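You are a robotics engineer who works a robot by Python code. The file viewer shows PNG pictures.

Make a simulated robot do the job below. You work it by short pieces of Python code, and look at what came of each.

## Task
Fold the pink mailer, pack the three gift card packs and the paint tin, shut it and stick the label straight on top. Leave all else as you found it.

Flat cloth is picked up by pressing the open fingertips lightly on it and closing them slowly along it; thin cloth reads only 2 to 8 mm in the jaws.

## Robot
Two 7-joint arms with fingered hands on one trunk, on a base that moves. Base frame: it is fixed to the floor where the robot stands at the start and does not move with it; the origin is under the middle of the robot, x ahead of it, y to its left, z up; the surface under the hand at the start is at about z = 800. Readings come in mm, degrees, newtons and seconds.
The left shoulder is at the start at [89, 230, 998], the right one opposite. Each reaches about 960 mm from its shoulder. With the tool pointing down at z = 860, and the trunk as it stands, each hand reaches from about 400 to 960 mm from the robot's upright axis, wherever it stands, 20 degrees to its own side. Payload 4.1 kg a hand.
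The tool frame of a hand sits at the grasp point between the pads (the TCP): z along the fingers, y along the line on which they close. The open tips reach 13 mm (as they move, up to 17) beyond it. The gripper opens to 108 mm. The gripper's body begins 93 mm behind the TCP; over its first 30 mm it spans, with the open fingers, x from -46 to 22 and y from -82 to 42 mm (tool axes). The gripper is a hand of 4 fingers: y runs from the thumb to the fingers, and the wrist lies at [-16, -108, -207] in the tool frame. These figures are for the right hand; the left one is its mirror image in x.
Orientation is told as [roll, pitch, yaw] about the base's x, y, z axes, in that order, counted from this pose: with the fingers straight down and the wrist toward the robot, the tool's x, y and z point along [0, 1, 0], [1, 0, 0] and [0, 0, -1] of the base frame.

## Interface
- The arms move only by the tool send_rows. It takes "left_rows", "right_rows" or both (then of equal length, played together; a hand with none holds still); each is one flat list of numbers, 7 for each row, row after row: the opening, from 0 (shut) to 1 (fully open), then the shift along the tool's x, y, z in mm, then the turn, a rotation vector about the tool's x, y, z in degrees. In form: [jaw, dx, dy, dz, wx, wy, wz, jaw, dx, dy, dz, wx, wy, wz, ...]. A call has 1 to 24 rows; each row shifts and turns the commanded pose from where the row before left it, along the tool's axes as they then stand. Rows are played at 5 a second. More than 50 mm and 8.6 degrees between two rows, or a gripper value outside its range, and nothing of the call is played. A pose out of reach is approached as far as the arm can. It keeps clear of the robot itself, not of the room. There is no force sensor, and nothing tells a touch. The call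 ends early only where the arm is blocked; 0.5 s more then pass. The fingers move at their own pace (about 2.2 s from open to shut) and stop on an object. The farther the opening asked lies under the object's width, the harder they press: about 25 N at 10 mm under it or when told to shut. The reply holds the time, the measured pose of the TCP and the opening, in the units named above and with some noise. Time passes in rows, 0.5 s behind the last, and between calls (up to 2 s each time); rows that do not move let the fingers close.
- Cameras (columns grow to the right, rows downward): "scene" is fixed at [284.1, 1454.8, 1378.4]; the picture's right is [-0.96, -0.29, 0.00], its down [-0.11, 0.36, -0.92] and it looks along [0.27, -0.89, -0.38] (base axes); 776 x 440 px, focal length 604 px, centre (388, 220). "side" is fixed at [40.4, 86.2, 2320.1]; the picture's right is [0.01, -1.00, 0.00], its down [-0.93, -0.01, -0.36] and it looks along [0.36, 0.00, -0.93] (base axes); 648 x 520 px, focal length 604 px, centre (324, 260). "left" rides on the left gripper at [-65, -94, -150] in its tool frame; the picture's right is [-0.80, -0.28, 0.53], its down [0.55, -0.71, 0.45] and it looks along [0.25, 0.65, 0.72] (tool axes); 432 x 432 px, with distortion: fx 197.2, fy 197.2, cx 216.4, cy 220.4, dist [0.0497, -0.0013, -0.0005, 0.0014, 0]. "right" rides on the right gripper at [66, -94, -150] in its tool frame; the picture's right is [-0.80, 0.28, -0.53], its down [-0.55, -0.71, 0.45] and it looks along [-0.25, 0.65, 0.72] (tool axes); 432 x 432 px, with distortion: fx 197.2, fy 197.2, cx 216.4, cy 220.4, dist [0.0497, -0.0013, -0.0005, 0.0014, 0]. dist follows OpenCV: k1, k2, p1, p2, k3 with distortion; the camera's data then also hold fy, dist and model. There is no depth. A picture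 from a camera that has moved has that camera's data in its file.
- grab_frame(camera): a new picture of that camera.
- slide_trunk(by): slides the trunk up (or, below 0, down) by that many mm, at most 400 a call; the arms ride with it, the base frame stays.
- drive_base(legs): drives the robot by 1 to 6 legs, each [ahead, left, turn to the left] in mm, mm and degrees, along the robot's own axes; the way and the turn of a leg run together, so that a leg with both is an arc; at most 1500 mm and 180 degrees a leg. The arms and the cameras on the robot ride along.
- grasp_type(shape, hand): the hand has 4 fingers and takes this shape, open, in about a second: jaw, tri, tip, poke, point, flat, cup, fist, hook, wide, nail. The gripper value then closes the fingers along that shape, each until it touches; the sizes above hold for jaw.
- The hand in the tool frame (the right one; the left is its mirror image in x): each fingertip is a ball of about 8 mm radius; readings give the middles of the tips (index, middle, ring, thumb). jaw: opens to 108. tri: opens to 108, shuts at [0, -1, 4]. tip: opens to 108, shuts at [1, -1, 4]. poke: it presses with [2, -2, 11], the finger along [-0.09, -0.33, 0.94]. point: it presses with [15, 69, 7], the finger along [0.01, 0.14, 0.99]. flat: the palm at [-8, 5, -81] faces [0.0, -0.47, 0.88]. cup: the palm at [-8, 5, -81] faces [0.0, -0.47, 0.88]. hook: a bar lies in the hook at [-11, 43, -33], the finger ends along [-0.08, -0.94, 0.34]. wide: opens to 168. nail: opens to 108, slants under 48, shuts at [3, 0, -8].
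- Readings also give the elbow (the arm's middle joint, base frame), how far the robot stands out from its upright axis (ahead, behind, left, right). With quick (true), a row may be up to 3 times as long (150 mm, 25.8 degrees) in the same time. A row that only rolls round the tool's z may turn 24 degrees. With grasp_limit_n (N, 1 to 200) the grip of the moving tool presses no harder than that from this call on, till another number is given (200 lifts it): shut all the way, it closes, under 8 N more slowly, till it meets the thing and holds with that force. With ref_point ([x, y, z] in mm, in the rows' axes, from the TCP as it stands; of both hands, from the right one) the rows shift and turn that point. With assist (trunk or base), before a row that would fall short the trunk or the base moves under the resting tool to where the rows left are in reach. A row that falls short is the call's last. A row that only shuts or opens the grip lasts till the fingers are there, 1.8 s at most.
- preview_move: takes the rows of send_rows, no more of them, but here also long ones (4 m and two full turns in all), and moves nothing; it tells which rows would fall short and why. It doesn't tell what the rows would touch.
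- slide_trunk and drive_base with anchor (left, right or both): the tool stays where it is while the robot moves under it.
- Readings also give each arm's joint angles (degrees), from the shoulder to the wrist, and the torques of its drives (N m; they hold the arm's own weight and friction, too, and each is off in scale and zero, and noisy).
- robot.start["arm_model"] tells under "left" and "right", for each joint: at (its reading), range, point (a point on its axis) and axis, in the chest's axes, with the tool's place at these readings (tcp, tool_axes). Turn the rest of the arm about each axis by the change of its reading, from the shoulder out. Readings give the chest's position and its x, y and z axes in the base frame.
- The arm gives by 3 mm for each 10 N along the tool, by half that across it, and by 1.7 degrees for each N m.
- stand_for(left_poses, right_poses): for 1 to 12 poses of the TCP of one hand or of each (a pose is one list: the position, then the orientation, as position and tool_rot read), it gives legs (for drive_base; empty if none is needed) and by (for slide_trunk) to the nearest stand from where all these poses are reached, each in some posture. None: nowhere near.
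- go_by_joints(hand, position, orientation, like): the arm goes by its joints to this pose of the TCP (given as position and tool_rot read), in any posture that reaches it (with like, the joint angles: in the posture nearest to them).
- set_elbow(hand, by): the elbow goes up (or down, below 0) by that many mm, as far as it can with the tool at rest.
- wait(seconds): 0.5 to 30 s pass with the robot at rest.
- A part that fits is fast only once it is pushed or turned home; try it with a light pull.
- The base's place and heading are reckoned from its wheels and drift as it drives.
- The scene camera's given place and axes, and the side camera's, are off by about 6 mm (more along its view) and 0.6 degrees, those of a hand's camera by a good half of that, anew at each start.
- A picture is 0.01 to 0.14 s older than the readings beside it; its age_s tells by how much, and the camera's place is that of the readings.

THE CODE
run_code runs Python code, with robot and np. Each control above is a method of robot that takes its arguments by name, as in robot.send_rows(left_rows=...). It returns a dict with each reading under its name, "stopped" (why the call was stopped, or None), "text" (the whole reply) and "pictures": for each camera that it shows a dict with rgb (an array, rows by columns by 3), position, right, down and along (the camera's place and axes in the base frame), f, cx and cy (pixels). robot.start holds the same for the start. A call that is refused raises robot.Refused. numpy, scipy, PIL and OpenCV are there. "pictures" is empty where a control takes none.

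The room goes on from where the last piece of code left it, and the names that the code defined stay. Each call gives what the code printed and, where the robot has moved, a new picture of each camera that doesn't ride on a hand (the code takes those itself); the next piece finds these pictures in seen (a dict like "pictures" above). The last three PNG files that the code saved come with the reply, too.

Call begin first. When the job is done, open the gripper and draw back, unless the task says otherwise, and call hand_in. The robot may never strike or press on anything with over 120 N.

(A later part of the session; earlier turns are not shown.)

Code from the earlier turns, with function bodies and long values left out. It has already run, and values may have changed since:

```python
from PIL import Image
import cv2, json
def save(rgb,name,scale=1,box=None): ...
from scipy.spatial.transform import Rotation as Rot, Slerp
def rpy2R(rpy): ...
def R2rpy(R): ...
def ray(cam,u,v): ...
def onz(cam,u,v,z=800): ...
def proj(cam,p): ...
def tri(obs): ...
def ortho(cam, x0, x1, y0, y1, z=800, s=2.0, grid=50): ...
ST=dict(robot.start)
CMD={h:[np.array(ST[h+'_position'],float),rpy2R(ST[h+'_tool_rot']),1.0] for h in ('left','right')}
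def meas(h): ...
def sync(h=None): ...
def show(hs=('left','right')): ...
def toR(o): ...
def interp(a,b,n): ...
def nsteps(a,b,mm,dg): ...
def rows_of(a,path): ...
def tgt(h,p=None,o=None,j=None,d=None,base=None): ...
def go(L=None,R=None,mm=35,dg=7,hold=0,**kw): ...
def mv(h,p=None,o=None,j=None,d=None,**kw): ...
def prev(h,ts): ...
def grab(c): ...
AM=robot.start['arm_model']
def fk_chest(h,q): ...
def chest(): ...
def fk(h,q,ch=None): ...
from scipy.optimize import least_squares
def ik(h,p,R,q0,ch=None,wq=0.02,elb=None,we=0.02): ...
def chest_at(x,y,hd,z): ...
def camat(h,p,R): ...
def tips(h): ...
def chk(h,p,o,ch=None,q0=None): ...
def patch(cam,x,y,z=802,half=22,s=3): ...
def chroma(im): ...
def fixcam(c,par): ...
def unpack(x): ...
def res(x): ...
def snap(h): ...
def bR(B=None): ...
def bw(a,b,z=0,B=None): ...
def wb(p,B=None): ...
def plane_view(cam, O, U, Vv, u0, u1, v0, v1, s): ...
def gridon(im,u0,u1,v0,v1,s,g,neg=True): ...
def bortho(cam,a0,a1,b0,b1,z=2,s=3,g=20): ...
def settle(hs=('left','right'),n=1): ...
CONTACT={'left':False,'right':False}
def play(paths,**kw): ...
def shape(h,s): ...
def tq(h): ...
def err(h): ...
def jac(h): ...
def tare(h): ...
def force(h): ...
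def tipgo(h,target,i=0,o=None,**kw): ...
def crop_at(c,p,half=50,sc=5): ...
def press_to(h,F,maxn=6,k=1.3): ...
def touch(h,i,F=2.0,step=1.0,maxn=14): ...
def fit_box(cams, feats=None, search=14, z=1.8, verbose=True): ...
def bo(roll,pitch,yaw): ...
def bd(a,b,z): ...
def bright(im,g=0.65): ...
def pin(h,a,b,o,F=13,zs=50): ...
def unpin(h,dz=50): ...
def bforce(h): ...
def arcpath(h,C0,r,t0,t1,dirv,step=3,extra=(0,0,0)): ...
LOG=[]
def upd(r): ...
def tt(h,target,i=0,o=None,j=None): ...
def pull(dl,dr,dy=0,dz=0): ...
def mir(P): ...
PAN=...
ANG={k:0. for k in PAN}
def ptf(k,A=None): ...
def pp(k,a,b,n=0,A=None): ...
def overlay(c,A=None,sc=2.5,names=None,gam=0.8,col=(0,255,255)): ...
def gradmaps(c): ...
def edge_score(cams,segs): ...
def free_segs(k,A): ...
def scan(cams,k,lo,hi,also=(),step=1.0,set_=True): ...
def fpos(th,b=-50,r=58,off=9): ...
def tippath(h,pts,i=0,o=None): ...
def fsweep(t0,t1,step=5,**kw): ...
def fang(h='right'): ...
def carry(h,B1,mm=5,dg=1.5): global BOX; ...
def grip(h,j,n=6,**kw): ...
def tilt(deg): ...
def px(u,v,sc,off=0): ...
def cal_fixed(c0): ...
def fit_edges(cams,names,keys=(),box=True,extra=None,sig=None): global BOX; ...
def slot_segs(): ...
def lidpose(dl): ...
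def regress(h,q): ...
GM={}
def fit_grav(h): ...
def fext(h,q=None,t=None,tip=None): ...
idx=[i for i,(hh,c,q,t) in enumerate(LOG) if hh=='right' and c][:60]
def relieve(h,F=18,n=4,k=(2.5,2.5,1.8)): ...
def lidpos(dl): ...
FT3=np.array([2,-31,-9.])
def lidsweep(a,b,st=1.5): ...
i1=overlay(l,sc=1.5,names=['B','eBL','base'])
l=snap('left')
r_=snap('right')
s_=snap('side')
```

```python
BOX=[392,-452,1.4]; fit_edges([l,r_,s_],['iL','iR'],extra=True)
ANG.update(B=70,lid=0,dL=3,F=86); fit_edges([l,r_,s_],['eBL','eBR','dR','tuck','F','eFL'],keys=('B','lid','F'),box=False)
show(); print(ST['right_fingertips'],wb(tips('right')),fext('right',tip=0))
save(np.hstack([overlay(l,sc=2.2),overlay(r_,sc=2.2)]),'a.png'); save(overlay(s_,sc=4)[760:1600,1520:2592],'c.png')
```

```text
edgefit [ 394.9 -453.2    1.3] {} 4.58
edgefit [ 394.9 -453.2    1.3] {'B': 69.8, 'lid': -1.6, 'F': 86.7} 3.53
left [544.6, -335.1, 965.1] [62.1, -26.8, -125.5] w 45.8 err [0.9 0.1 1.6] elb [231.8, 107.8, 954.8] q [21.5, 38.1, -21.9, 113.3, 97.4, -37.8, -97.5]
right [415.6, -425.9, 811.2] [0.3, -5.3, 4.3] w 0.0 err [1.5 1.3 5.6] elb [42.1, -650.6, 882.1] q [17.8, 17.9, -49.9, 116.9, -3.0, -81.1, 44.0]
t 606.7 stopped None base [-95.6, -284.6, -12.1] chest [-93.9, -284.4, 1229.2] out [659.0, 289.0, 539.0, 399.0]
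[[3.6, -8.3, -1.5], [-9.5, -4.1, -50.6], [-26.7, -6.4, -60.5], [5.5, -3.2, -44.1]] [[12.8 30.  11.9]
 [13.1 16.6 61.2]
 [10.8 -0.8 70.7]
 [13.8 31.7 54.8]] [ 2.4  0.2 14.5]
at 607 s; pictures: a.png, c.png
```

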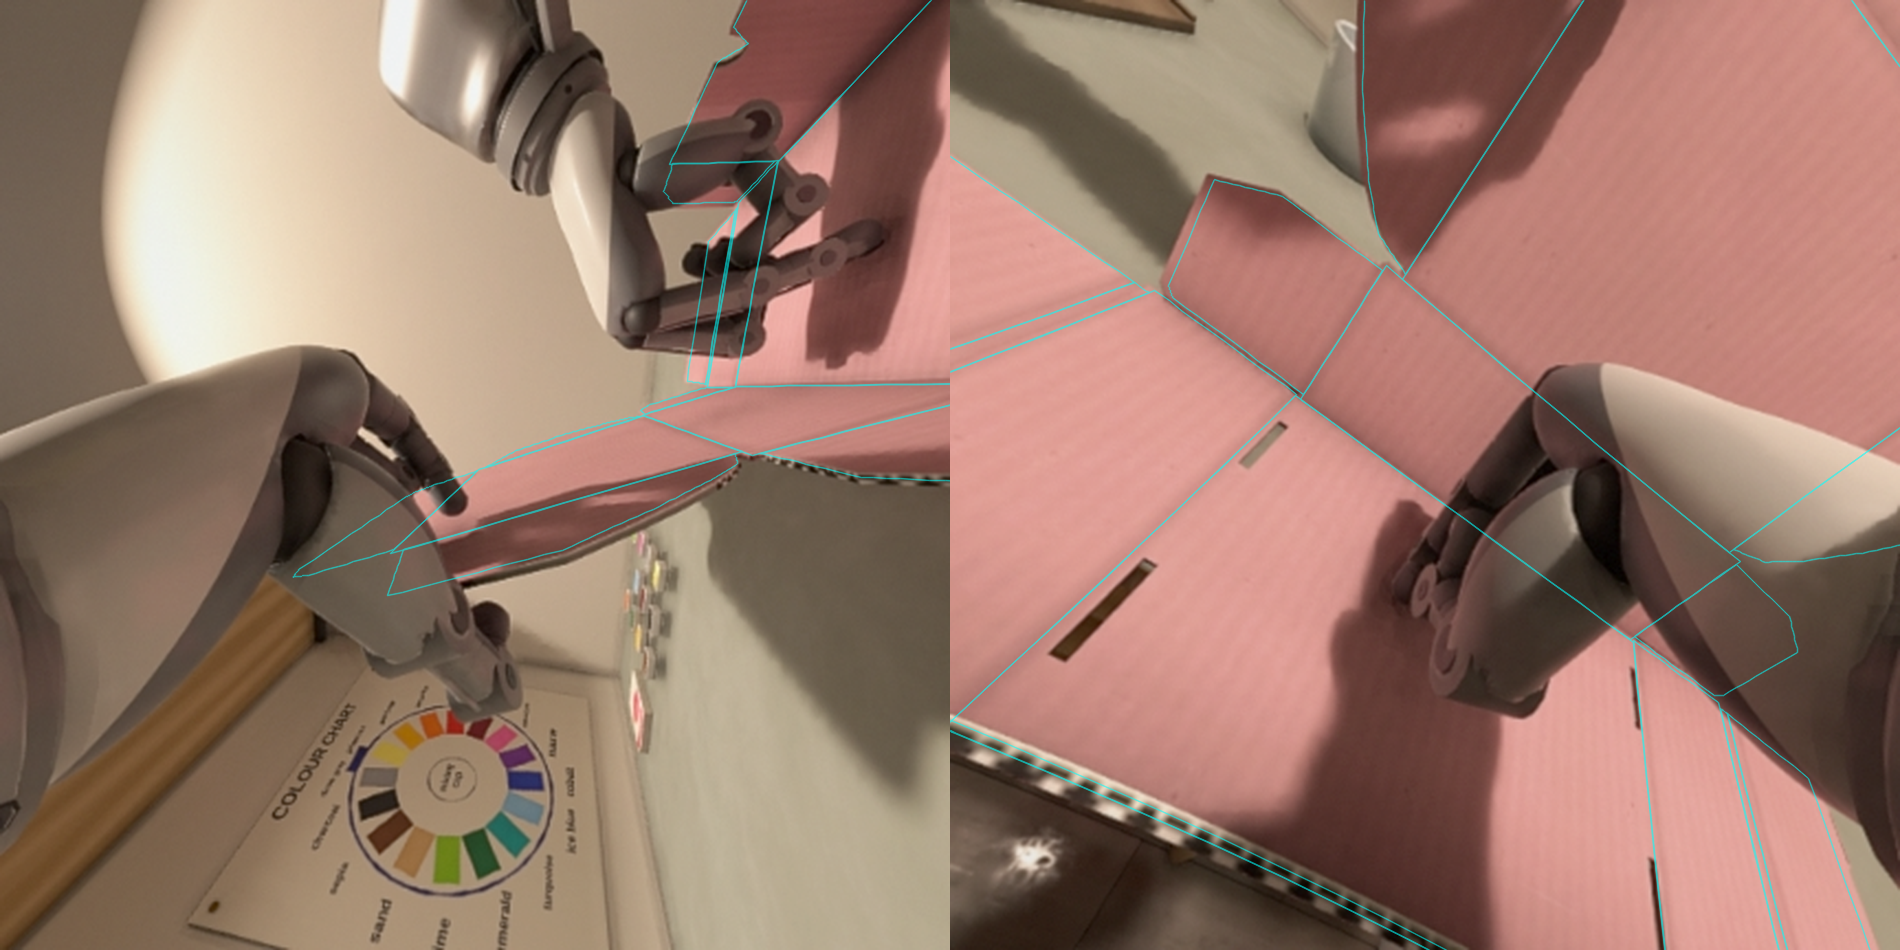

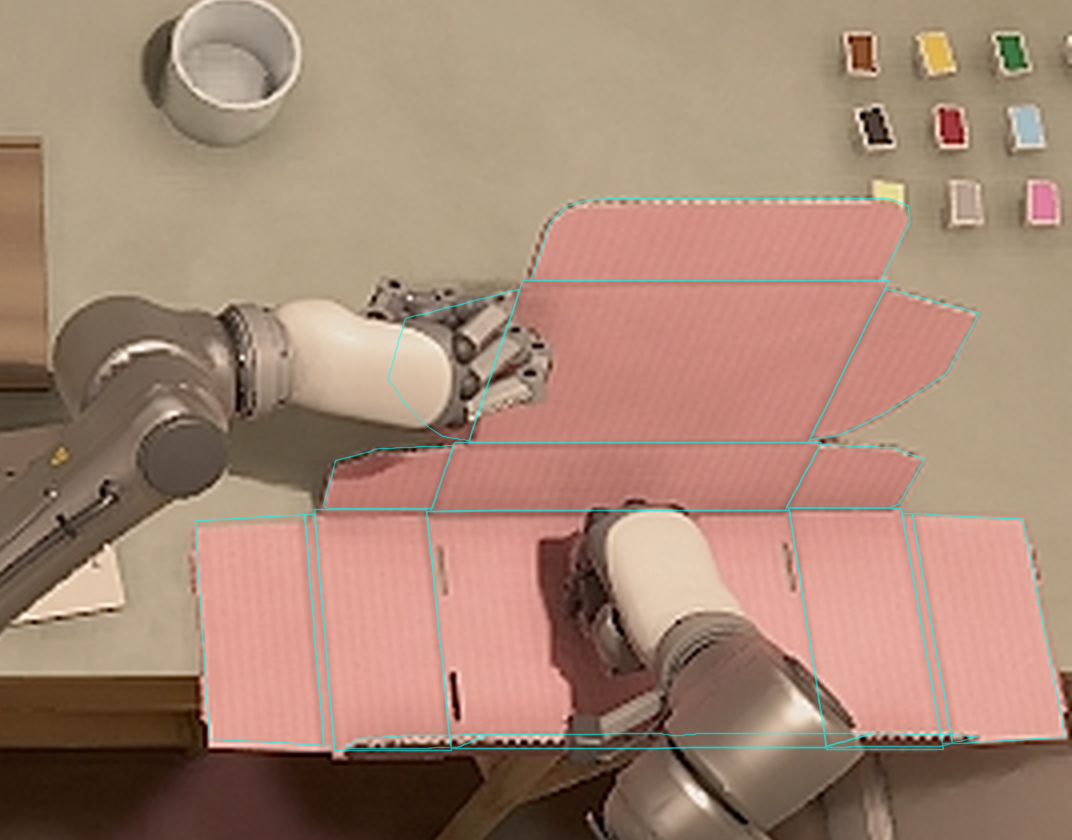

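```python
CONTACT['left']=False
mv('left',d=bd(0,85,0),mm=12); mv('left',bw(150,290,150),bo(0,-30,-85)); shape('left','point')
unpin('right',95); tipgo('right',bw(-45,0,125)); shape('right','jaw'); grip('right',0.66); print(ST['right_fingertips'])
Rr=rpy2R(bo(0,-8,0))
tipgo('right',bw(-97,0,110),i=3,o=Rr); tipgo('right',bw(-97,0,8),i=3,mm=12); print(wb(tips('right')))
tipgo('right',bw(-87+17,0,8),i=3,mm=3); BOX[0]+=17
l=snap('left'); r_=snap('right'); s_=snap('side'); fit_edges([l,r_,s_],['iL','iR'],extra=True); print(wb(tips('right')))
save(np.hstack([overlay(l,sc=2.2),overlay(r_,sc=2.2)]),'a.png'); save(overlay(s_,sc=4)[760:1600,1520:2592],'c.png')
```

```text
[[8.1, 43.8, 4.3], [-10.4, 42.9, 4.0], [-26.1, 44.6, -0.2], [-4.4, -43.7, 2.7]]
[[ -9.5  12.3  18. ]
 [-10.4  -6.2  18.3]
 [ -9.3 -21.9  22.7]
 [-96.4  -0.3   7.6]]
edgefit [ 410.7 -452.9    1.5] {} 5.32
[[  0.4  11.4  18.7]
 [ -0.6  -7.1  19. ]
 [  0.5 -22.8  23.4]
 [-85.7  -1.9   7.4]]
at 624 s; pictures: scene, side, a.png, c.png
```

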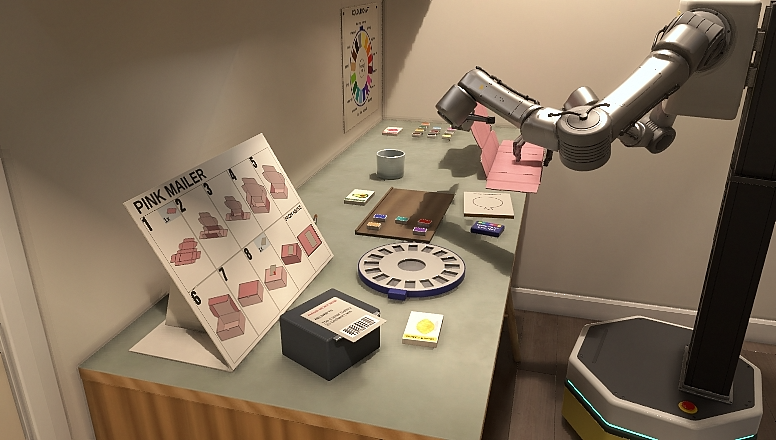

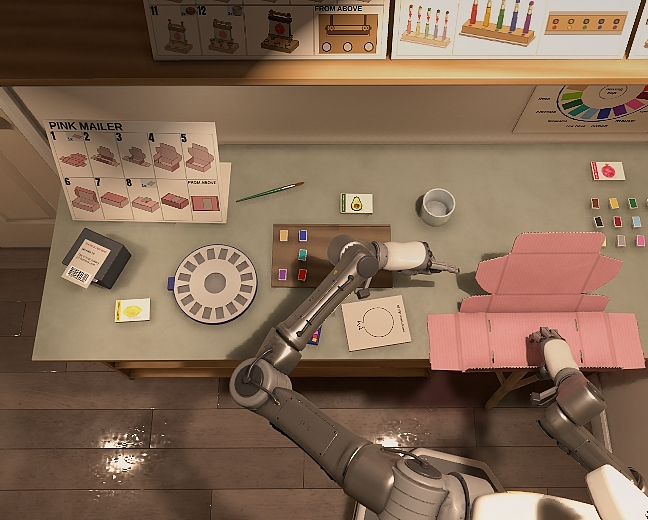

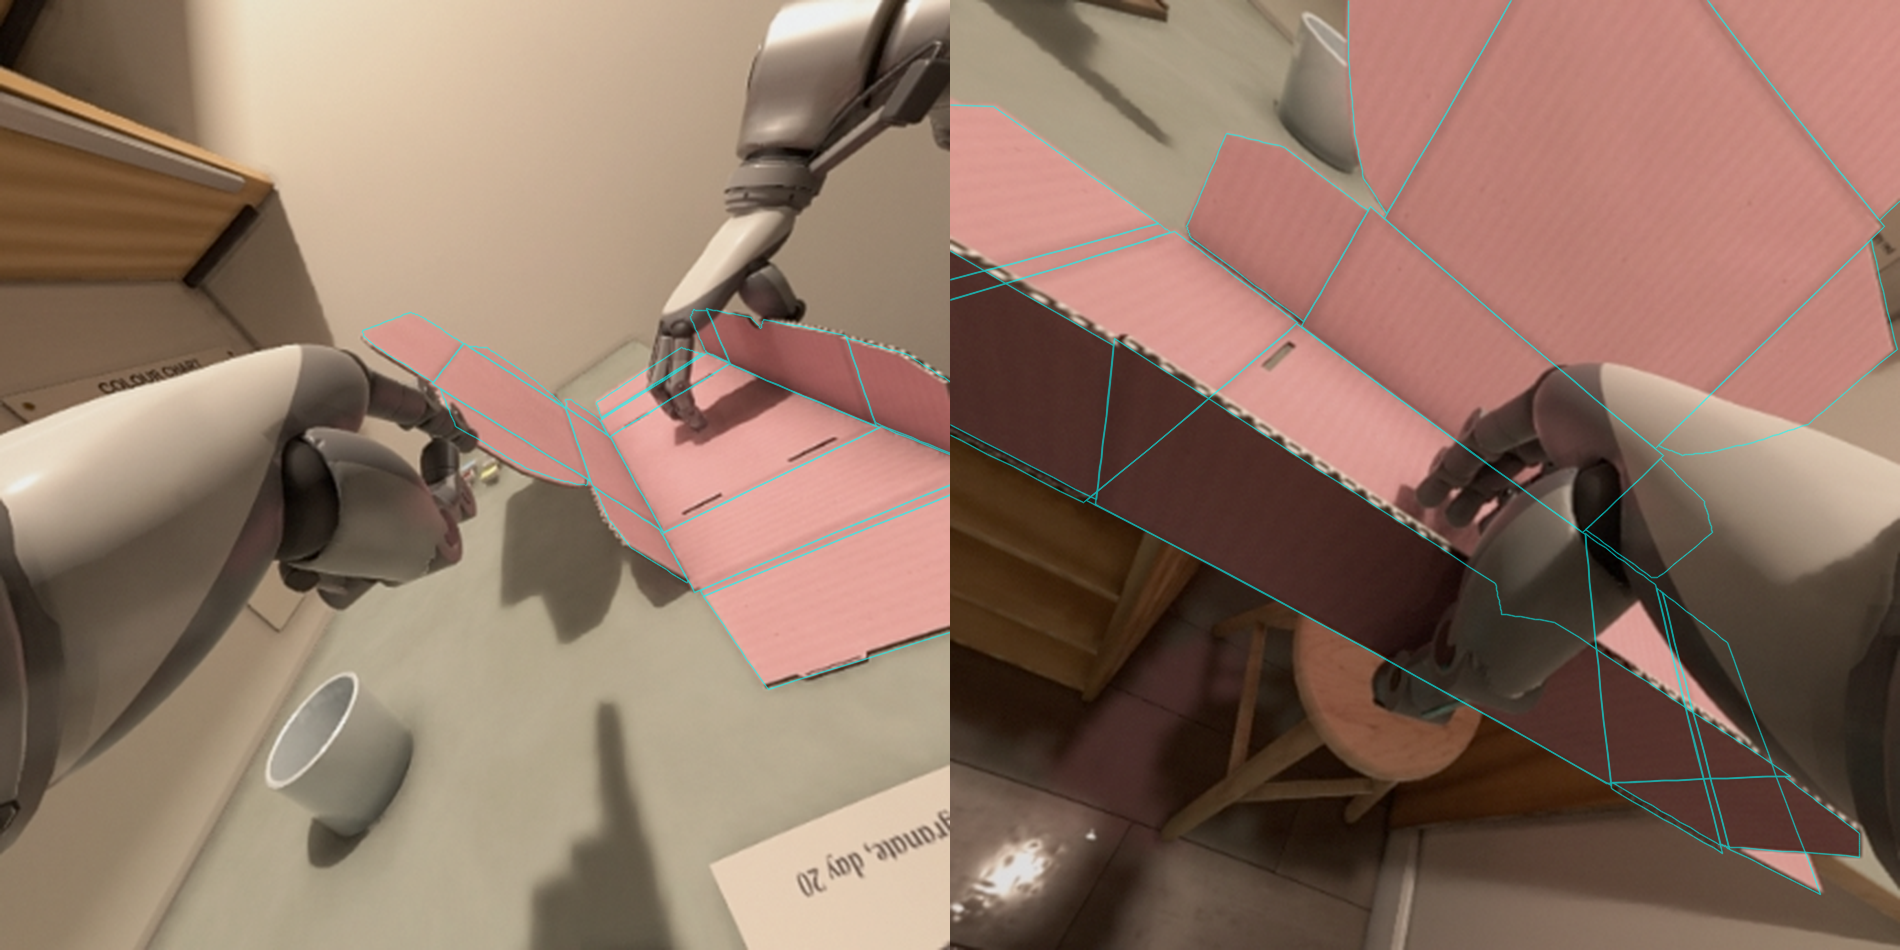

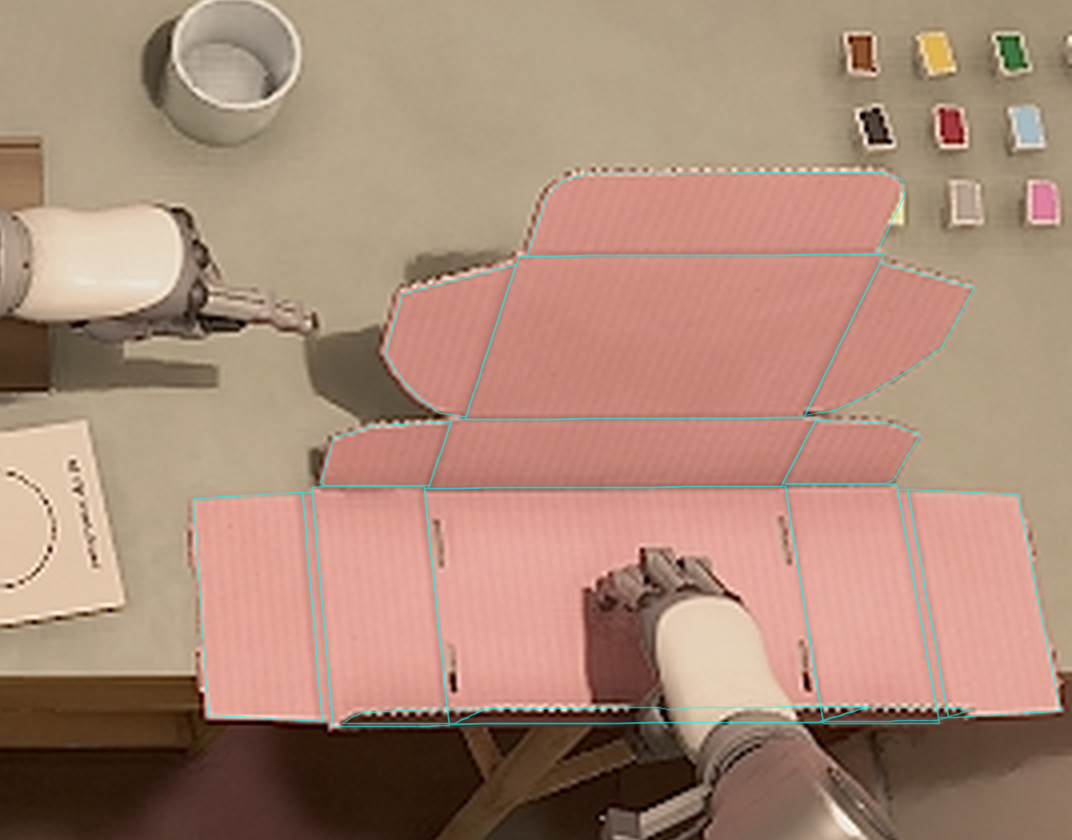

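```python
tipgo('right',bw(-91,0,8),i=3); tipgo('right',bw(-90,38,8),i=3,mm=12); tipgo('right',bw(-87,38,3),i=3,mm=4); touch('right',0,F=16,step=1.2); print(wb(tips('right')))
print(ST['left_fingertips'])
FTL=np.array(ST['left_fingertips'][0])
def backpose(th,b=45,r=105,off=9.5):
    Rt=Rot.from_rotvec(-bR()[:,1]*np.radians(th-90)).as_matrix()
    R=Rt@rpy2R(bo(0,-45,-103)); p=bw(77.3,0,0.9)+Rt@bd(off,b,r)
    return tgt('left',p-R@FTL,R)
for th,b in ((58,230),(58,45),(90,45),(118,45)):
    t=backpose(th,b); print(th,b,wb(t[0]),chk('left',t[0],t[1],q0=[30,25,-15,90,95,-60,-75]))
```

```text
touch right [ 405.3 -401.1  811.9] [ 0.8 -1.5 18.1]
[[ -4.1  51.9  11.9]
 [ -0.6  32.9  12.7]
 [ -8.7  15.2  14.7]
 [-84.9  38.3  -0.9]]
[[-15.2, 67.9, 0.3], [11.0, -8.3, -60.9], [27.1, -10.4, -67.6], [-11.2, 33.8, -28.7]]
58 230 [137.4 273.6  30.8] (array([  37.,   29.,   -3.,   43.,  117., -101.,  -66.]), np.float64(0.0), array([311.,  37., 987.]))
58 45 [137.4  88.6  30.8] (array([ 42.,  16.,  -8.,  44., 112., -87., -64.]), np.float64(0.0), array([324., -62., 979.]))
90 45 [112.5  88.6  58.1] (array([ 31.,  23., -15.,  80., 107., -73., -73.]), np.float64(0.0), array([273.,   5., 939.]))
118 45 [81.5 88.6 67.9] (array([ 22.,  26., -19., 101.,  96., -63., -85.]), np.float64(0.0), array([227.,  43., 917.]))
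at 633 s; pictures: scene, side
```

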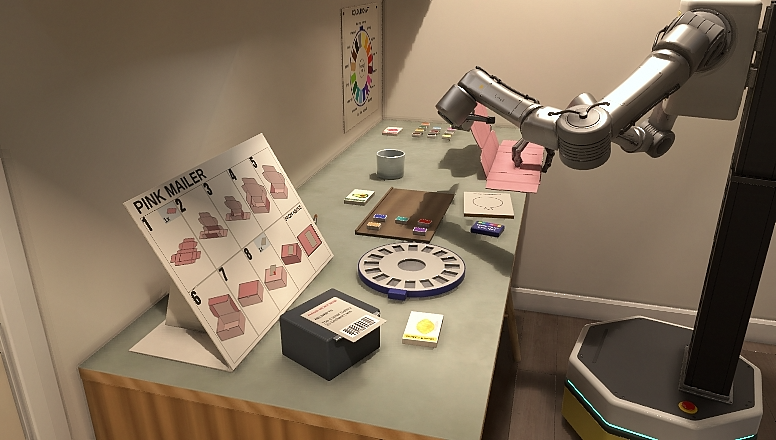

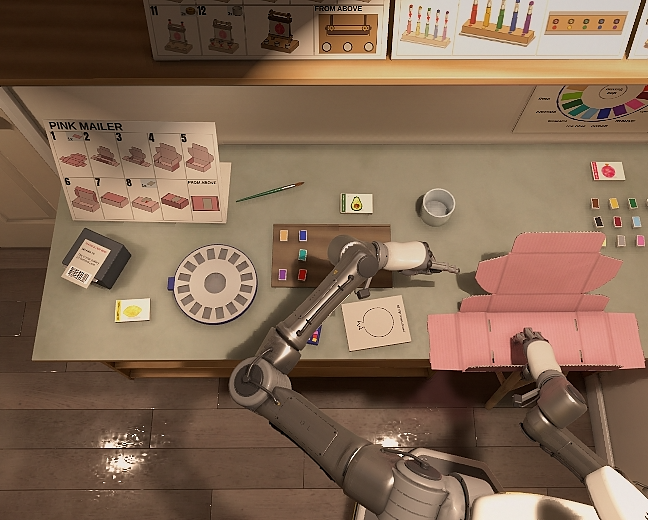

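```python
from matplotlib.path import Path as MPath
COMMON=[('wrist',-16,-108,-207,48),('flange',-15,-78,-168,36),('palm0',-13,-38,-135,28),('palm1',2,0,-108,22),('palm2',-28,0,-108,22),('palm3',-30,-32,-122,21),('mcp1',12,31,-86,11),('mcp2',-10,32,-90,12),('mcp3',-35,27,-88,12),('cam',66,-94,-150,20),('cmc',4,-38,-103,20)]
CURL=[('mPIP',-10,35,-45,10),('mDIP',-10,8,-36,10),('mT',-10,-5,-54,9),('rPIP',-31,28,-48,10),('rDIP',-29,3,-44,10),('rT',-27,-8,-62,9)]
def hand_spheres(shape,j=1.0):
    S=list(COMMON)
    if shape=='point': S+=CURL+[('iPIP',14,60,-42,10),('iDIP',15,65,-20,9),('iT',15,68,0,8),('tT',11,35,-30,9),('tIP',13,8,-42,12),('tMP',10,-25,-65,15)]
    elif shape=='poke': S+=CURL+[('iPIP',7,14,-38,10),('iDIP',5,5,-17,9),('iT',3,-1,3.5,8),('tT',6,-3,-44,9),('tIP',8,-27,-27,11),('tMP',6,-46,-58,14)]
    elif shape in ('jaw','tri','tip'):
        w=8+54*j
        fs=[(9,'i'),(-10,'m'),(-28,'r')][:{'jaw':3,'tri':2,'tip':1}[shape]]
        if shape=='tip': fs=[(1,'i')]; S+=CURL
        if shape=='tri': S+=CURL[3:]
        for x,n in fs: S+=[(n+'T',x,w,4,8),(n+'DIP',x,w+8-4*j,-16,9),(n+'PIP',x*1.1,22+0.75*w,-38,10)]
        S+=[('tT',-7*j,-w,3,9),('tIP',0,-w-16+12*j,-24,11),('tMP',2,-45-12*j,-60,14)]
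    elif shape=='nail':
        w=5+60*j; S+=CURL+[('iT',0,w,-8,8),('iDIP',2,w+15,-20,9),('iPIP',6,w+20,-43,10),('tT',-1,-w,-9,9),('tIP',0,-w-22,-30,11),('tMP',2,-58,-66,14)]
    elif shape=='flat':
        for x,n,y in [(12,'i',104),(-12,'m',113),(-34,'r',104)]: S+=[(n+'T',x,y,-24,8),(n+'PIP',x,y-35,-52,10)]
        S+=[('tT',13,54,-30,9),('tIP',13,25,-45,12),('tMP',10,-12,-70,15)]
    return S
def spheres(h,t,shape=None):
    S=hand_spheres(shape or ST[h+'_shape'],t[2]); sg=1 if h=='right' else -1
    return [(s[0],t[0]+t[1]@np.array([s[1]*sg,s[2],s[3]],float),s[4]) for s in S]
def pdist(k,p,A=None):
    R,t=ptf(k,A); q=R.T@(wb(p)-t); Pn=np.array(PAN[k][2],float)
    if MPath(Pn).contains_point(q[:2]): return abs(q[2])-0.9
    a=Pn;b=np.roll(Pn,-1,0); u=np.clip(((q[:2]-a)*(b-a)).sum(1)/((b-a)**2).sum(1),0,1)
    return float(np.sqrt((((a+u[:,None]*(b-a)-q[:2])**2).sum(1)).min()+q[2]**2))-0.9
def clear(h,t,shape=None,A=None,n=4,other=None,skip=()):
    out=[]
    for nm,p,r in spheres(h,t,shape):
        if nm in skip: continue
        ex=365.8-(p[1]+448)*0.0227
        out.append((float(np.hypot(max(0,ex-p[0]),max(0,p[2]-800))-r),nm,'table'))
        out.append((float(p[1]+935-r),nm,'wall'))
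        out.append((float(np.hypot(max(0,np.hypot(p[0]-770,p[1]+212)-44),max(0,p[2]-872))-r),nm,'cup'))
        for k in PAN: out.append((pdist(k,p,A)-r,nm,k))
        if other:
            for n2,p2,r2 in other: out.append((float(np.linalg.norm(p-p2)-r-r2),nm,'other:'+n2))
    out.sort(); seen_=set(); res=[]
    for d,nm,k in out:
        if nm not in seen_: seen_.add(nm); res.append((round(d),nm,k))
    return res[:n]
for th,b,B in ((60,230,70),(60,140,70),(60,45,70),(90,45,88),(118,45,115)):
    A=dict(ANG,B=B,lid=0 if th<70 else 6); print(th,b,clear('left',backpose(th,b),A=A,n=5)); 
print(clear('right',CMD['right'],A=dict(ANG,B=116,lid=7),n=8))
```

```text
Traceback (most recent call last):
  File "code72", line 2, in <module>
    from matplotlib.path import Path as MPath
ModuleNotFoundError: No module named 'matplotlib'
at 633 s; pictures: none, as the robot has not moved
```

```python
COMMON=[('wrist',-16,-108,-207,48),('flange',-15,-78,-168,36),('palm0',-13,-38,-135,28),('palm1',2,0,-108,22),('palm2',-28,0,-108,22),('palm3',-30,-32,-122,21),('mcp1',12,31,-86,11),('mcp2',-10,32,-90,12),('mcp3',-35,27,-88,12),('cam',66,-94,-150,20),('cmc',4,-38,-103,20)]
CURL=[('mPIP',-10,35,-45,10),('mDIP',-10,8,-36,10),('mT',-10,-5,-54,9),('rPIP',-31,28,-48,10),('rDIP',-29,3,-44,10),('rT',-27,-8,-62,9)]
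def hand_spheres(shape,j=1.0):
    S=list(COMMON)
    if shape=='point': S+=CURL+[('iPIP',14,60,-42,10),('iDIP',15,65,-20,9),('iT',15,68,0,8),('tT',11,35,-30,9),('tIP',13,8,-42,12),('tMP',10,-25,-65,15)]
    elif shape=='poke': S+=CURL+[('iPIP',7,14,-38,10),('iDIP',5,5,-17,9),('iT',3,-1,3.5,8),('tT',6,-3,-44,9),('tIP',8,-27,-27,11),('tMP',6,-46,-58,14)]
    elif shape in ('jaw','tri','tip'):
        w=8+54*j
        fs=[(9,'i'),(-10,'m'),(-28,'r')][:{'jaw':3,'tri':2,'tip':1}[shape]]
        if shape=='tip': fs=[(1,'i')]; S+=CURL
        if shape=='tri': S+=CURL[3:]
        for x,n in fs: S+=[(n+'T',x,w,4,8),(n+'DIP',x,w+8-4*j,-16,9),(n+'PIP',x*1.1,22+0.75*w,-38,10)]
        S+=[('tT',-7*j,-w,3,9),('tIP',0,-w-16+12*j,-24,11),('tMP',2,-45-12*j,-60,14)]
    elif shape=='nail':
        w=5+60*j; S+=CURL+[('iT',0,w,-8,8),('iDIP',2,w+15,-20,9),('iPIP',6,w+20,-43,10),('tT',-1,-w,-9,9),('tIP',0,-w-22,-30,11),('tMP',2,-58,-66,14)]
    elif shape=='flat':
        for x,n,y in [(12,'i',104),(-12,'m',113),(-34,'r',104)]: S+=[(n+'T',x,y,-24,8),(n+'PIP',x,y-35,-52,10)]
        S+=[('tT',13,54,-30,9),('tIP',13,25,-45,12),('tMP',10,-12,-70,15)]
    return S
def spheres(h,t,shape=None):
    S=hand_spheres(shape or ST[h+'_shape'],t[2]); sg=1 if h=='right' else -1
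    return [(s[0],t[0]+t[1]@np.array([s[1]*sg,s[2],s[3]],float),s[4]) for s in S]
def clear(h,t,shape=None,A=None,n=4,other=None,skip=()):
    out=[]; TF={k:ptf(k,A) for k in PAN}
    for nm,p,r in spheres(h,t,shape):
        if nm in skip: continue
        ex=365.8-(p[1]+448)*0.0227
        out.append((float(np.hypot(max(0,ex-p[0]),max(0,p[2]-800))-r),nm,'table'))
        out.append((float(p[1]+935-r),nm,'wall'))
        out.append((float(np.hypot(max(0,np.hypot(p[0]-770,p[1]+212)-44),max(0,p[2]-872))-r),nm,'cup'))
        pb=wb(p)
        for k in PAN:
            R,tt_=TF[k]; q=R.T@(pb-tt_)
            d=cv2.pointPolygonTest(np.array(PAN[k][2],np.float32),(float(q[0]),float(q[1])),True)
            out.append((float(np.hypot(min(d,0),q[2]))-0.9-r,nm,k))
        if other:
            for n2,p2,r2 in other: out.append((float(np.linalg.norm(p-p2)-r-r2),nm,'other:'+n2))
    out.sort(); seen_=set(); res=[]
    for d,nm,k in out:
        if nm not in seen_: seen_.add(nm); res.append((round(d),nm,k))
    return res[:n]
for th,b,B in ((60,230,70),(60,140,70),(60,45,70),(90,45,88),(118,45,115)):
    A=dict(ANG,B=B,lid=0 if th<70 else 6); print(th,b,clear('left',backpose(th,b),A=A,n=5)); 
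print(clear('right',CMD['right'],A=dict(ANG,B=116,lid=7),n=9))
def ovhand(c,h,sc=2.2,t=None):
    im=overlay(c,sc=sc,names=[]); t=t or [*meas(h),CMD[h][2]]
    for nm,p,r in spheres(h,t):
        d=np.linalg.norm(p-c['position'])
        if (p-c['position'])@c['along']/d>0.45:
            uv=(proj(c,p)+.5)*sc-.5; cv2.circle(im,tuple(np.round(uv).astype(int)),int(r/d*c['f']*sc),(0,255,0),1,cv2.LINE_AA)
    return im
l=snap('left'); save(ovhand(l,'right',4)[0:1000,900:1728],'a.png')
```

```text
60 230 [(13, 'wrist', 'table'), (25, 'flange', 'table'), (34, 'rDIP', 'table'), (38, 'rT', 'table'), (40, 'tMP', 'table')]
60 140 [(13, 'wrist', 'table'), (21, 'iT', 'dL'), (25, 'flange', 'table'), (26, 'iDIP', 'dL'), (34, 'rDIP', 'table')]
60 45 [(13, 'wrist', 'table'), (19, 'iT', 'lid'), (24, 'iDIP', 'lid'), (25, 'flange', 'table'), (30, 'iPIP', 'lid')]
90 45 [(0, 'iT', 'lid'), (4, 'iDIP', 'lid'), (9, 'iPIP', 'lid'), (13, 'tT', 'lid'), (14, 'tIP', 'dL')]
118 45 [(-1, 'iT', 'lid'), (2, 'iDIP', 'lid'), (7, 'iPIP', 'lid'), (11, 'tT', 'lid'), (13, 'tIP', 'dL')]
[(-9, 'iT', 'base'), (-9, 'mT', 'base'), (-9, 'rT', 'base'), (5, 'tT', 'base'), (6, 'cmc', 'F'), (8, 'tIP', 'F'), (10, 'tMP', 'F'), (11, 'iDIP', 'base'), (11, 'mDIP', 'base')]
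at 633 s; pictures: a.png
```

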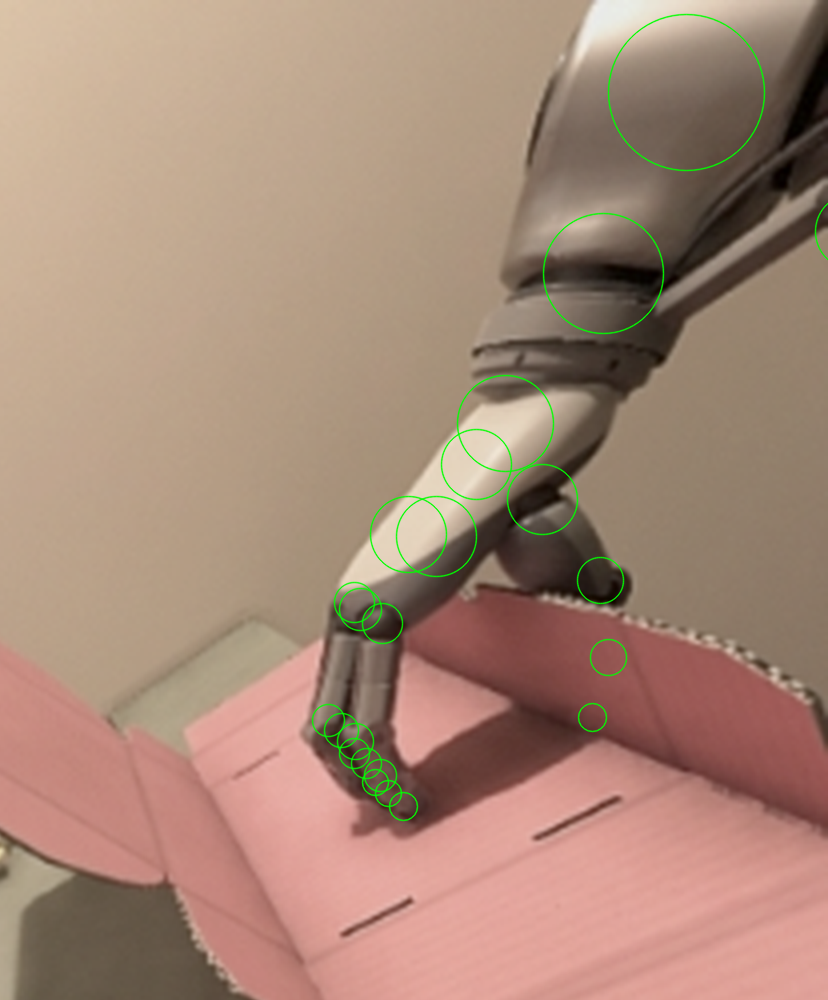

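```python
COMMON[0]=('wrist',-16,-108,-207,56)
def backpose(th,b=45,r=110,off=9.5):
    Rt=Rot.from_rotvec(-bR()[:,1]*np.radians(th-90)).as_matrix()
    Rh=Rot.from_rotvec(-bR()[:,1]*np.radians(max(th-90,-18))).as_matrix()
    R=Rh@rpy2R(bo(0,-32,-106)); p=bw(77.3,0,0.9)+Rt@bd(off,b,r)
    return tgt('left',p-R@FTL,R)
for th,b,B in ((60,230,70),(60,140,70),(60,45,70),(90,45,88),(119,45,116)):
    A=dict(ANG,B=B,lid=0 if th<70 else 6); t=backpose(th,b); print(th,b,clear('left',t,A=A,n=5),chk('left',t[0],t[1],q0=[30,25,-15,90,95,-60,-75]))
t=backpose(60,240); go(L=tgt('left',t[0]+[0,0,40],t[1])); go(L=backpose(60,200),mm=15); show(['left'])
go(L=backpose(60,45),mm=15); show(['left']); print(wb(tips('left')[0]),fext('left',tip=0),fext('right',tip=0))
l=snap('left'); r_=snap('right'); save(np.hstack([overlay(l,sc=2.2),overlay(r_,sc=2.2)]),'a.png')
```

```text
60 230 [(64, 'iT', 'eBL'), (65, 'rDIP', 'table'), (67, 'mDIP', 'table'), (71, 'tMP', 'table'), (72, 'iDIP', 'dL')] (array([  40.,   34.,  -11.,   53.,  112., -100.,  -72.]), np.float64(0.0), array([ 327.,   52., 1013.]))
60 140 [(21, 'iT', 'dL'), (24, 'iDIP', 'dL'), (29, 'iPIP', 'dL'), (42, 'tT', 'dL'), (57, 'mcp1', 'dL')] (array([ 42.,  28., -14.,  55., 109., -93., -69.]), np.float64(0.0), array([ 334.,    9., 1004.]))
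60 45 [(20, 'iT', 'lid'), (22, 'iDIP', 'lid'), (26, 'iPIP', 'lid'), (34, 'tT', 'lid'), (38, 'tIP', 'dL')] (array([ 47.,  20., -16.,  51., 105., -87., -68.]), np.float64(0.0), array([ 347.,  -53., 1009.]))
90 45 [(1, 'iT', 'lid'), (5, 'iDIP', 'lid'), (10, 'iPIP', 'lid'), (16, 'tT', 'lid'), (19, 'tIP', 'dL')] (array([ 35.,  27., -21.,  86., 100., -74., -63.]), np.float64(0.0), array([301.,  19., 969.]))
119 45 [(-1, 'iT', 'lid'), (2, 'iDIP', 'lid'), (8, 'iPIP', 'lid'), (14, 'tT', 'lid'), (18, 'tIP', 'dL')] (array([ 24.,  29., -24., 112.,  78., -64., -68.]), np.float64(0.0), array([239.,  56., 930.]))
left [561.3, -197.4, 847.7] [-21.7, -34.8, -92.8] w 0.1 err [-1.3  0.2 -0.3] elb [337.4, 57.6, 1032.6] q [42.8, 37.8, -25.4, 54.1, 123.3, -91.4, -73.9]
t 635.1 stopped None base [-95.6, -284.6, -12.1] chest [-94.8, -284.6, 1227.2] out [727.0, 289.0, 509.0, 407.0]
left [566.2, -351.8, 846.1] [-21.1, -35.1, -92.7] w 0.1 err [-0.4  0.7 -1.9] elb [360.0, -30.1, 1029.0] q [49.2, 25.8, -30.1, 51.7, 118.8, -80.3, -70.6]
t 637.9 stopped None base [-95.6, -284.6, -12.1] chest [-94.8, -285.8, 1228.3] out [764.0, 289.0, 426.0, 406.0]
[140.   45.7  89.4] [ 0.  -0.2 -0.2] [-2.5  1.4 14.3]
at 638 s; pictures: scene, side, a.png
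```

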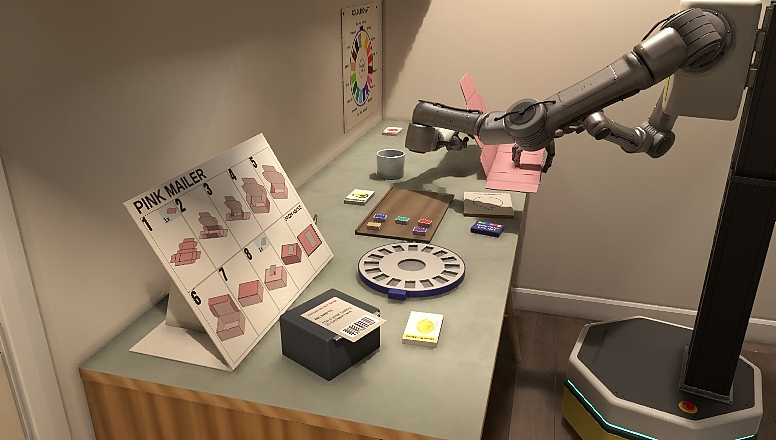

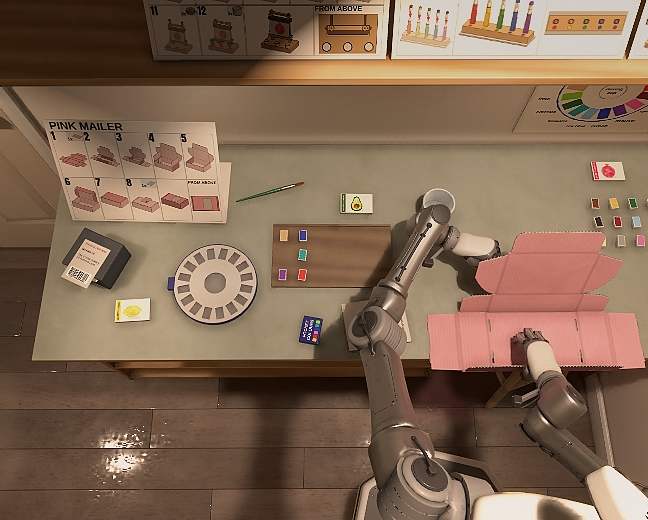

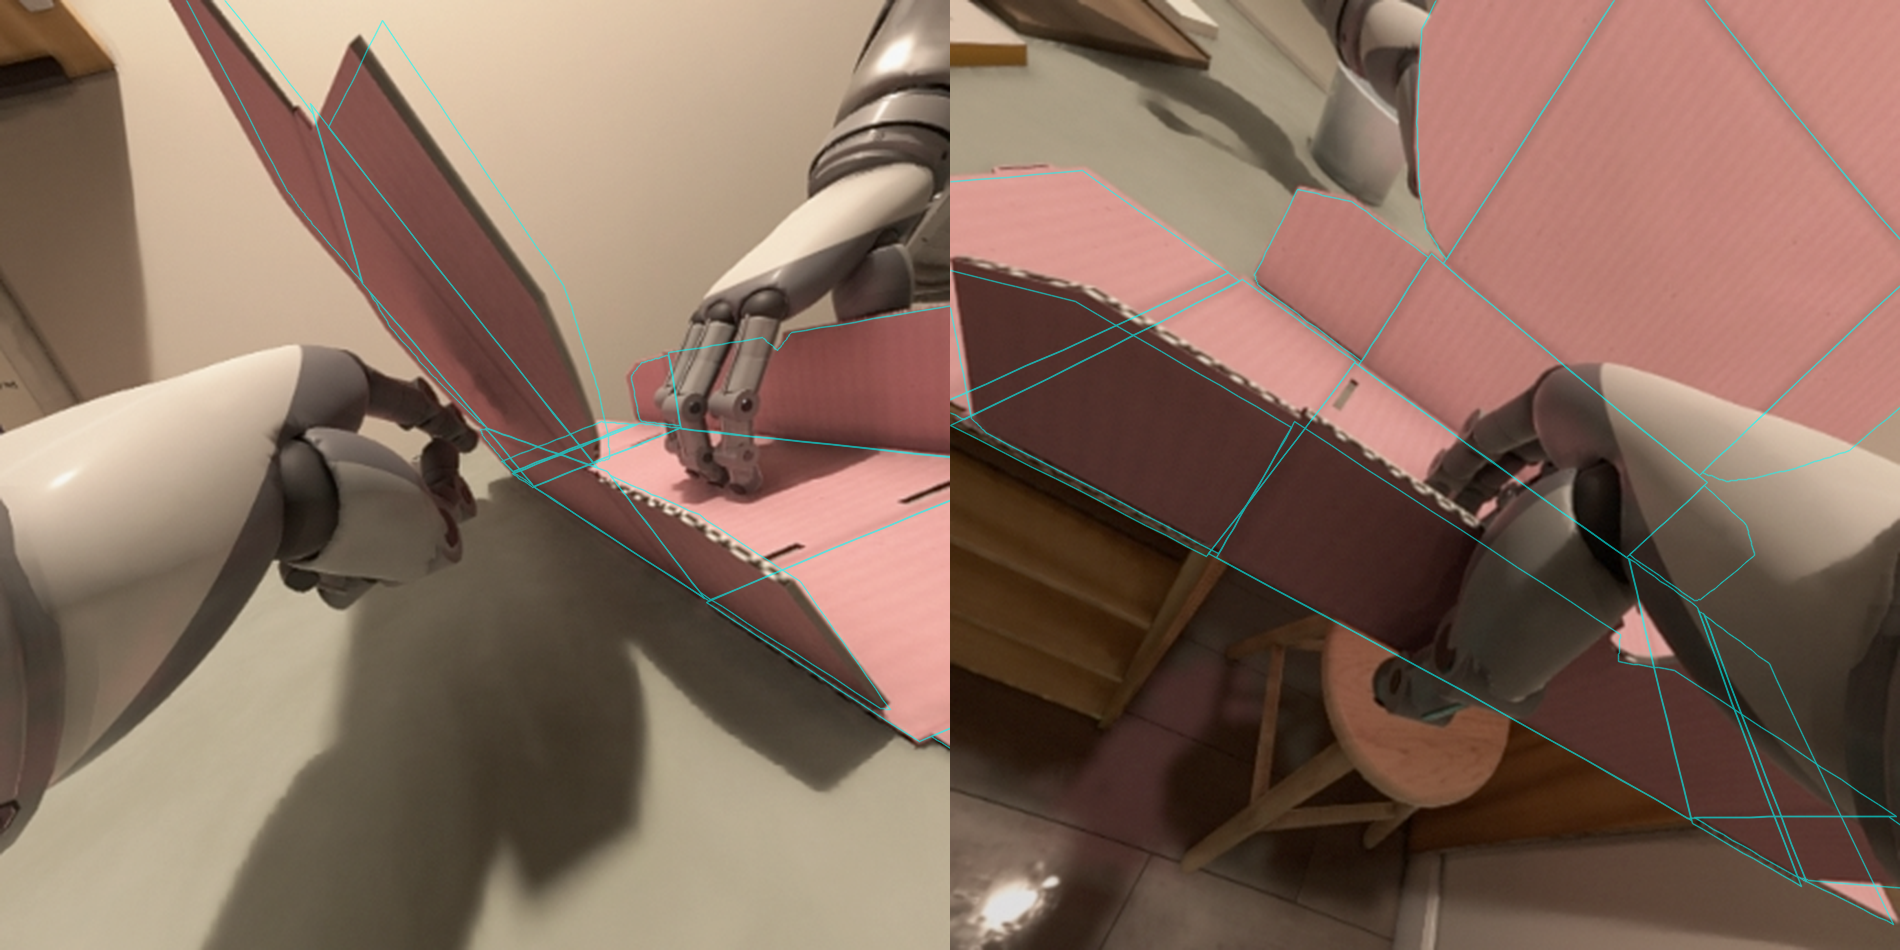

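```python
def bsweep(a,b,st=1.5):
    n=int(np.ceil(abs(b-a)/st)); return play({'left':[backpose(t) for t in np.linspace(a,b,n+1)[1:]]})
CONTACT['left']=True
bsweep(60,95,2); print(wb(tips('left')[0]),fext('left',tip=0),fext('right',tip=0))
bsweep(95,118,1.2); print(wb(tips('left')[0]),fext('left',tip=0),fext('right',tip=0))
l=snap('left'); r_=snap('right'); s_=snap('side'); ANG.update(B=115,lid=5,dL=0); fit_edges([l,r_,s_],['iL','iR','eBL','eBR','dR','dL','tuck'],keys=('B','lid'),extra=True,sig=1.5)
save(np.hstack([overlay(l,sc=2.2),overlay(r_,sc=2.2)]),'a.png')
```

```text
[ 78.   44.3 108.5] [1.8 0.4 0. ] [ 0.9  0.8 13.7]
[ 35.   45.3 100.3] [1.4 0.9 1. ] [ 0.2  0.4 14.2]
edgefit [ 410.9 -451.7    1.8] {'B': 116.1, 'lid': 3.7} 4.6
at 646 s; pictures: scene, side, a.png
```

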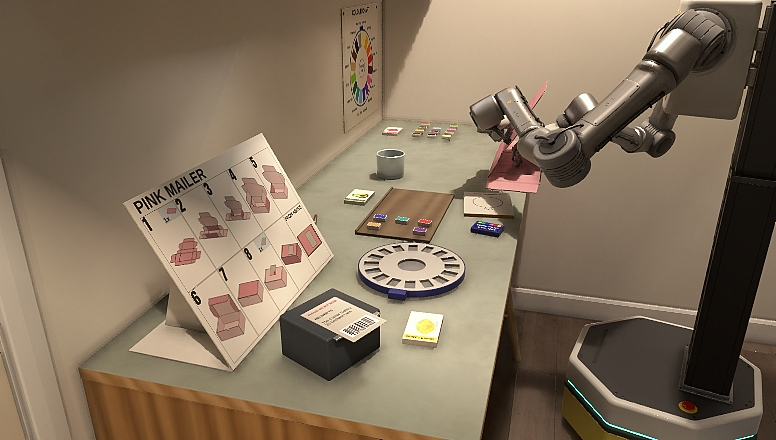

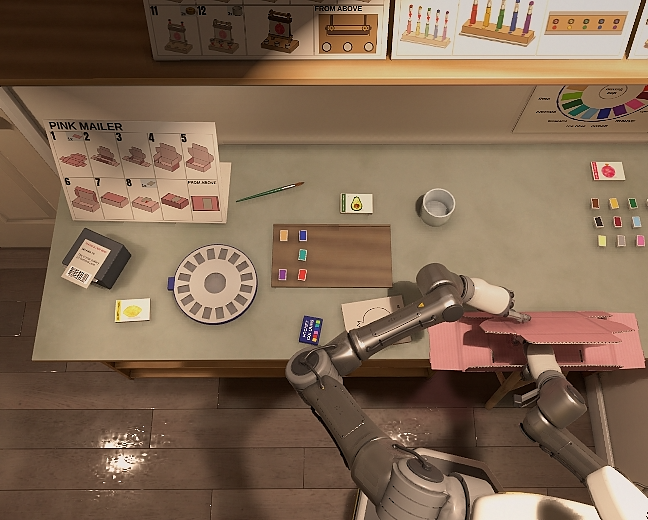

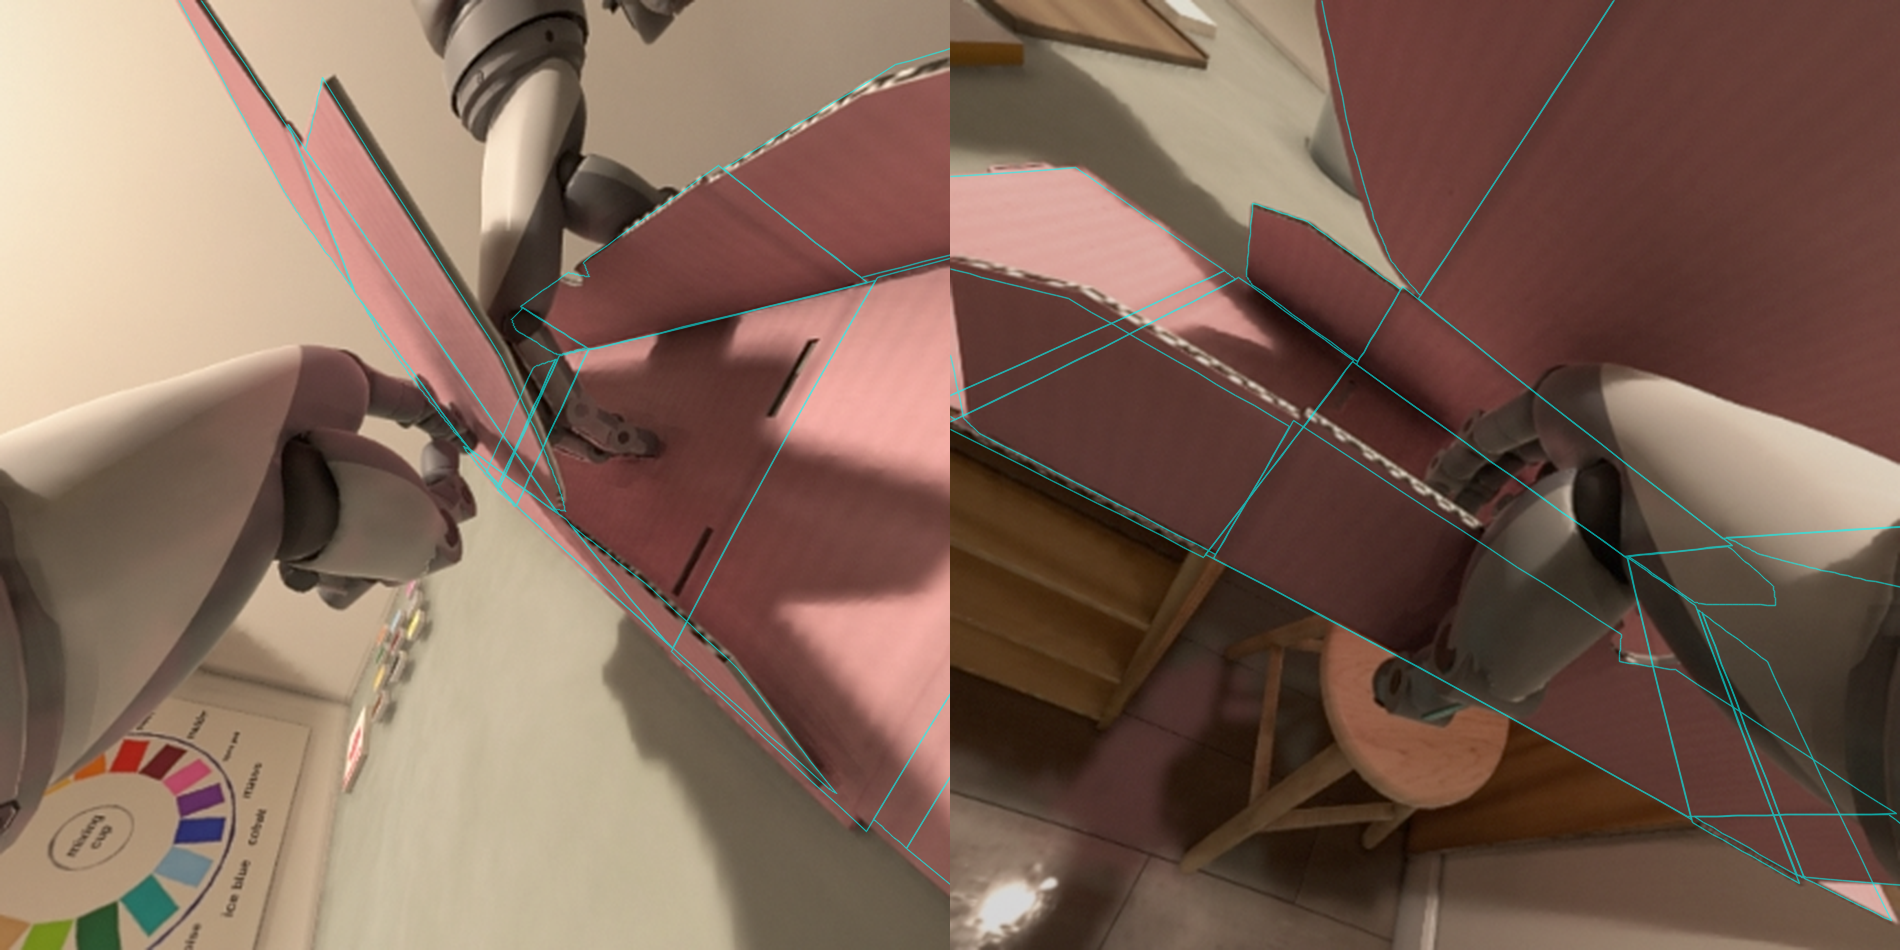

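```python
import inspect
print(ANG, BOX)
show()
```

```text
{'base': 0.0, 'F': 86.68027658078636, 'B': 116.06167769930452, 'lid': 3.679376418426677, 'tuck': 0.0, 'eFL': 0.0, 'eBL': 0.0, 'dL': 0, 'oL': 0.0, 'sL': 0.0, 'iL': 0.0, 'eFR': 0.0, 'eBR': 0.0, 'dR': 0.0, 'oR': 0.0, 'sR': 0.0, 'iR': 0.0} [410.93790190760404, -451.6663936493861, 1.824408050539024]
left [486.8, -355.6, 883.1] [29.1, -20.8, -117.3] w 103.8 err [ 0.9 -1.  -2.2] elb [275.2, 103.1, 992.7] q [30.4, 41.4, -38.1, 112.5, 85.1, -47.4, -65.2]
right [369.1, -411.8, 808.9] [0.2, -9.8, 1.1] w 68.2 err [ 3.5 -0.5  9.9] elb [-4.0, -644.9, 869.8] q [11.2, 18.4, -56.0, 121.6, -15.7, -80.5, 50.0]
t 646.4 stopped None base [-95.6, -284.6, -12.1] chest [-94.2, -285.1, 1229.7] out [606.0, 289.0, 541.0, 406.0]
at 646 s; pictures: none, as the robot has not moved
```

```python
upd(robot.wait(seconds=22))
bsweep(118,78,3)
show()
s_=snap('side'); l_=snap('left'); r_=snap('right')
scan([s_,l_],'B',70,110,also=('eBL','eBR'))
scan([s_,l_],'lid',-10,20,also=('dL','dR','tuck'))
Image.fromarray(overlay(s_,sc=4)[760:1600,1520:2592]).save('a.png')
Image.fromarray(np.hstack([overlay(l_,sc=2),overlay(r_,sc=2)])).save('b.png')
```

```text
left [540.5, -351.5, 861.5] [-14.0, -34.5, -96.1] w 103.8 err [ 0.8 -0.3 -3.7] elb [335.1, 18.7, 1012.8] q [42.8, 31.4, -31.7, 71.5, 116.6, -71.5, -65.5]
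right [369.1, -411.9, 808.9] [0.2, -9.8, 1.1] w 68.2 err [ 3.5 -0.6  9.9] elb [-4.0, -644.9, 869.8] q [11.2, 18.4, -56.1, 121.6, -15.8, -80.5, 50.0]
t 671.8 stopped None base [-95.6, -284.6, -12.1] chest [-93.7, -285.4, 1229.6] out [730.0, 289.0, 473.0, 406.0]
B [(106.0, 6.27), (94.0, 5.24), (70.0, 3.04)]
lid [(1.0, 5.81), (17.0, 1.05)]
at 672 s; pictures: scene, side, a.png, b.png
```

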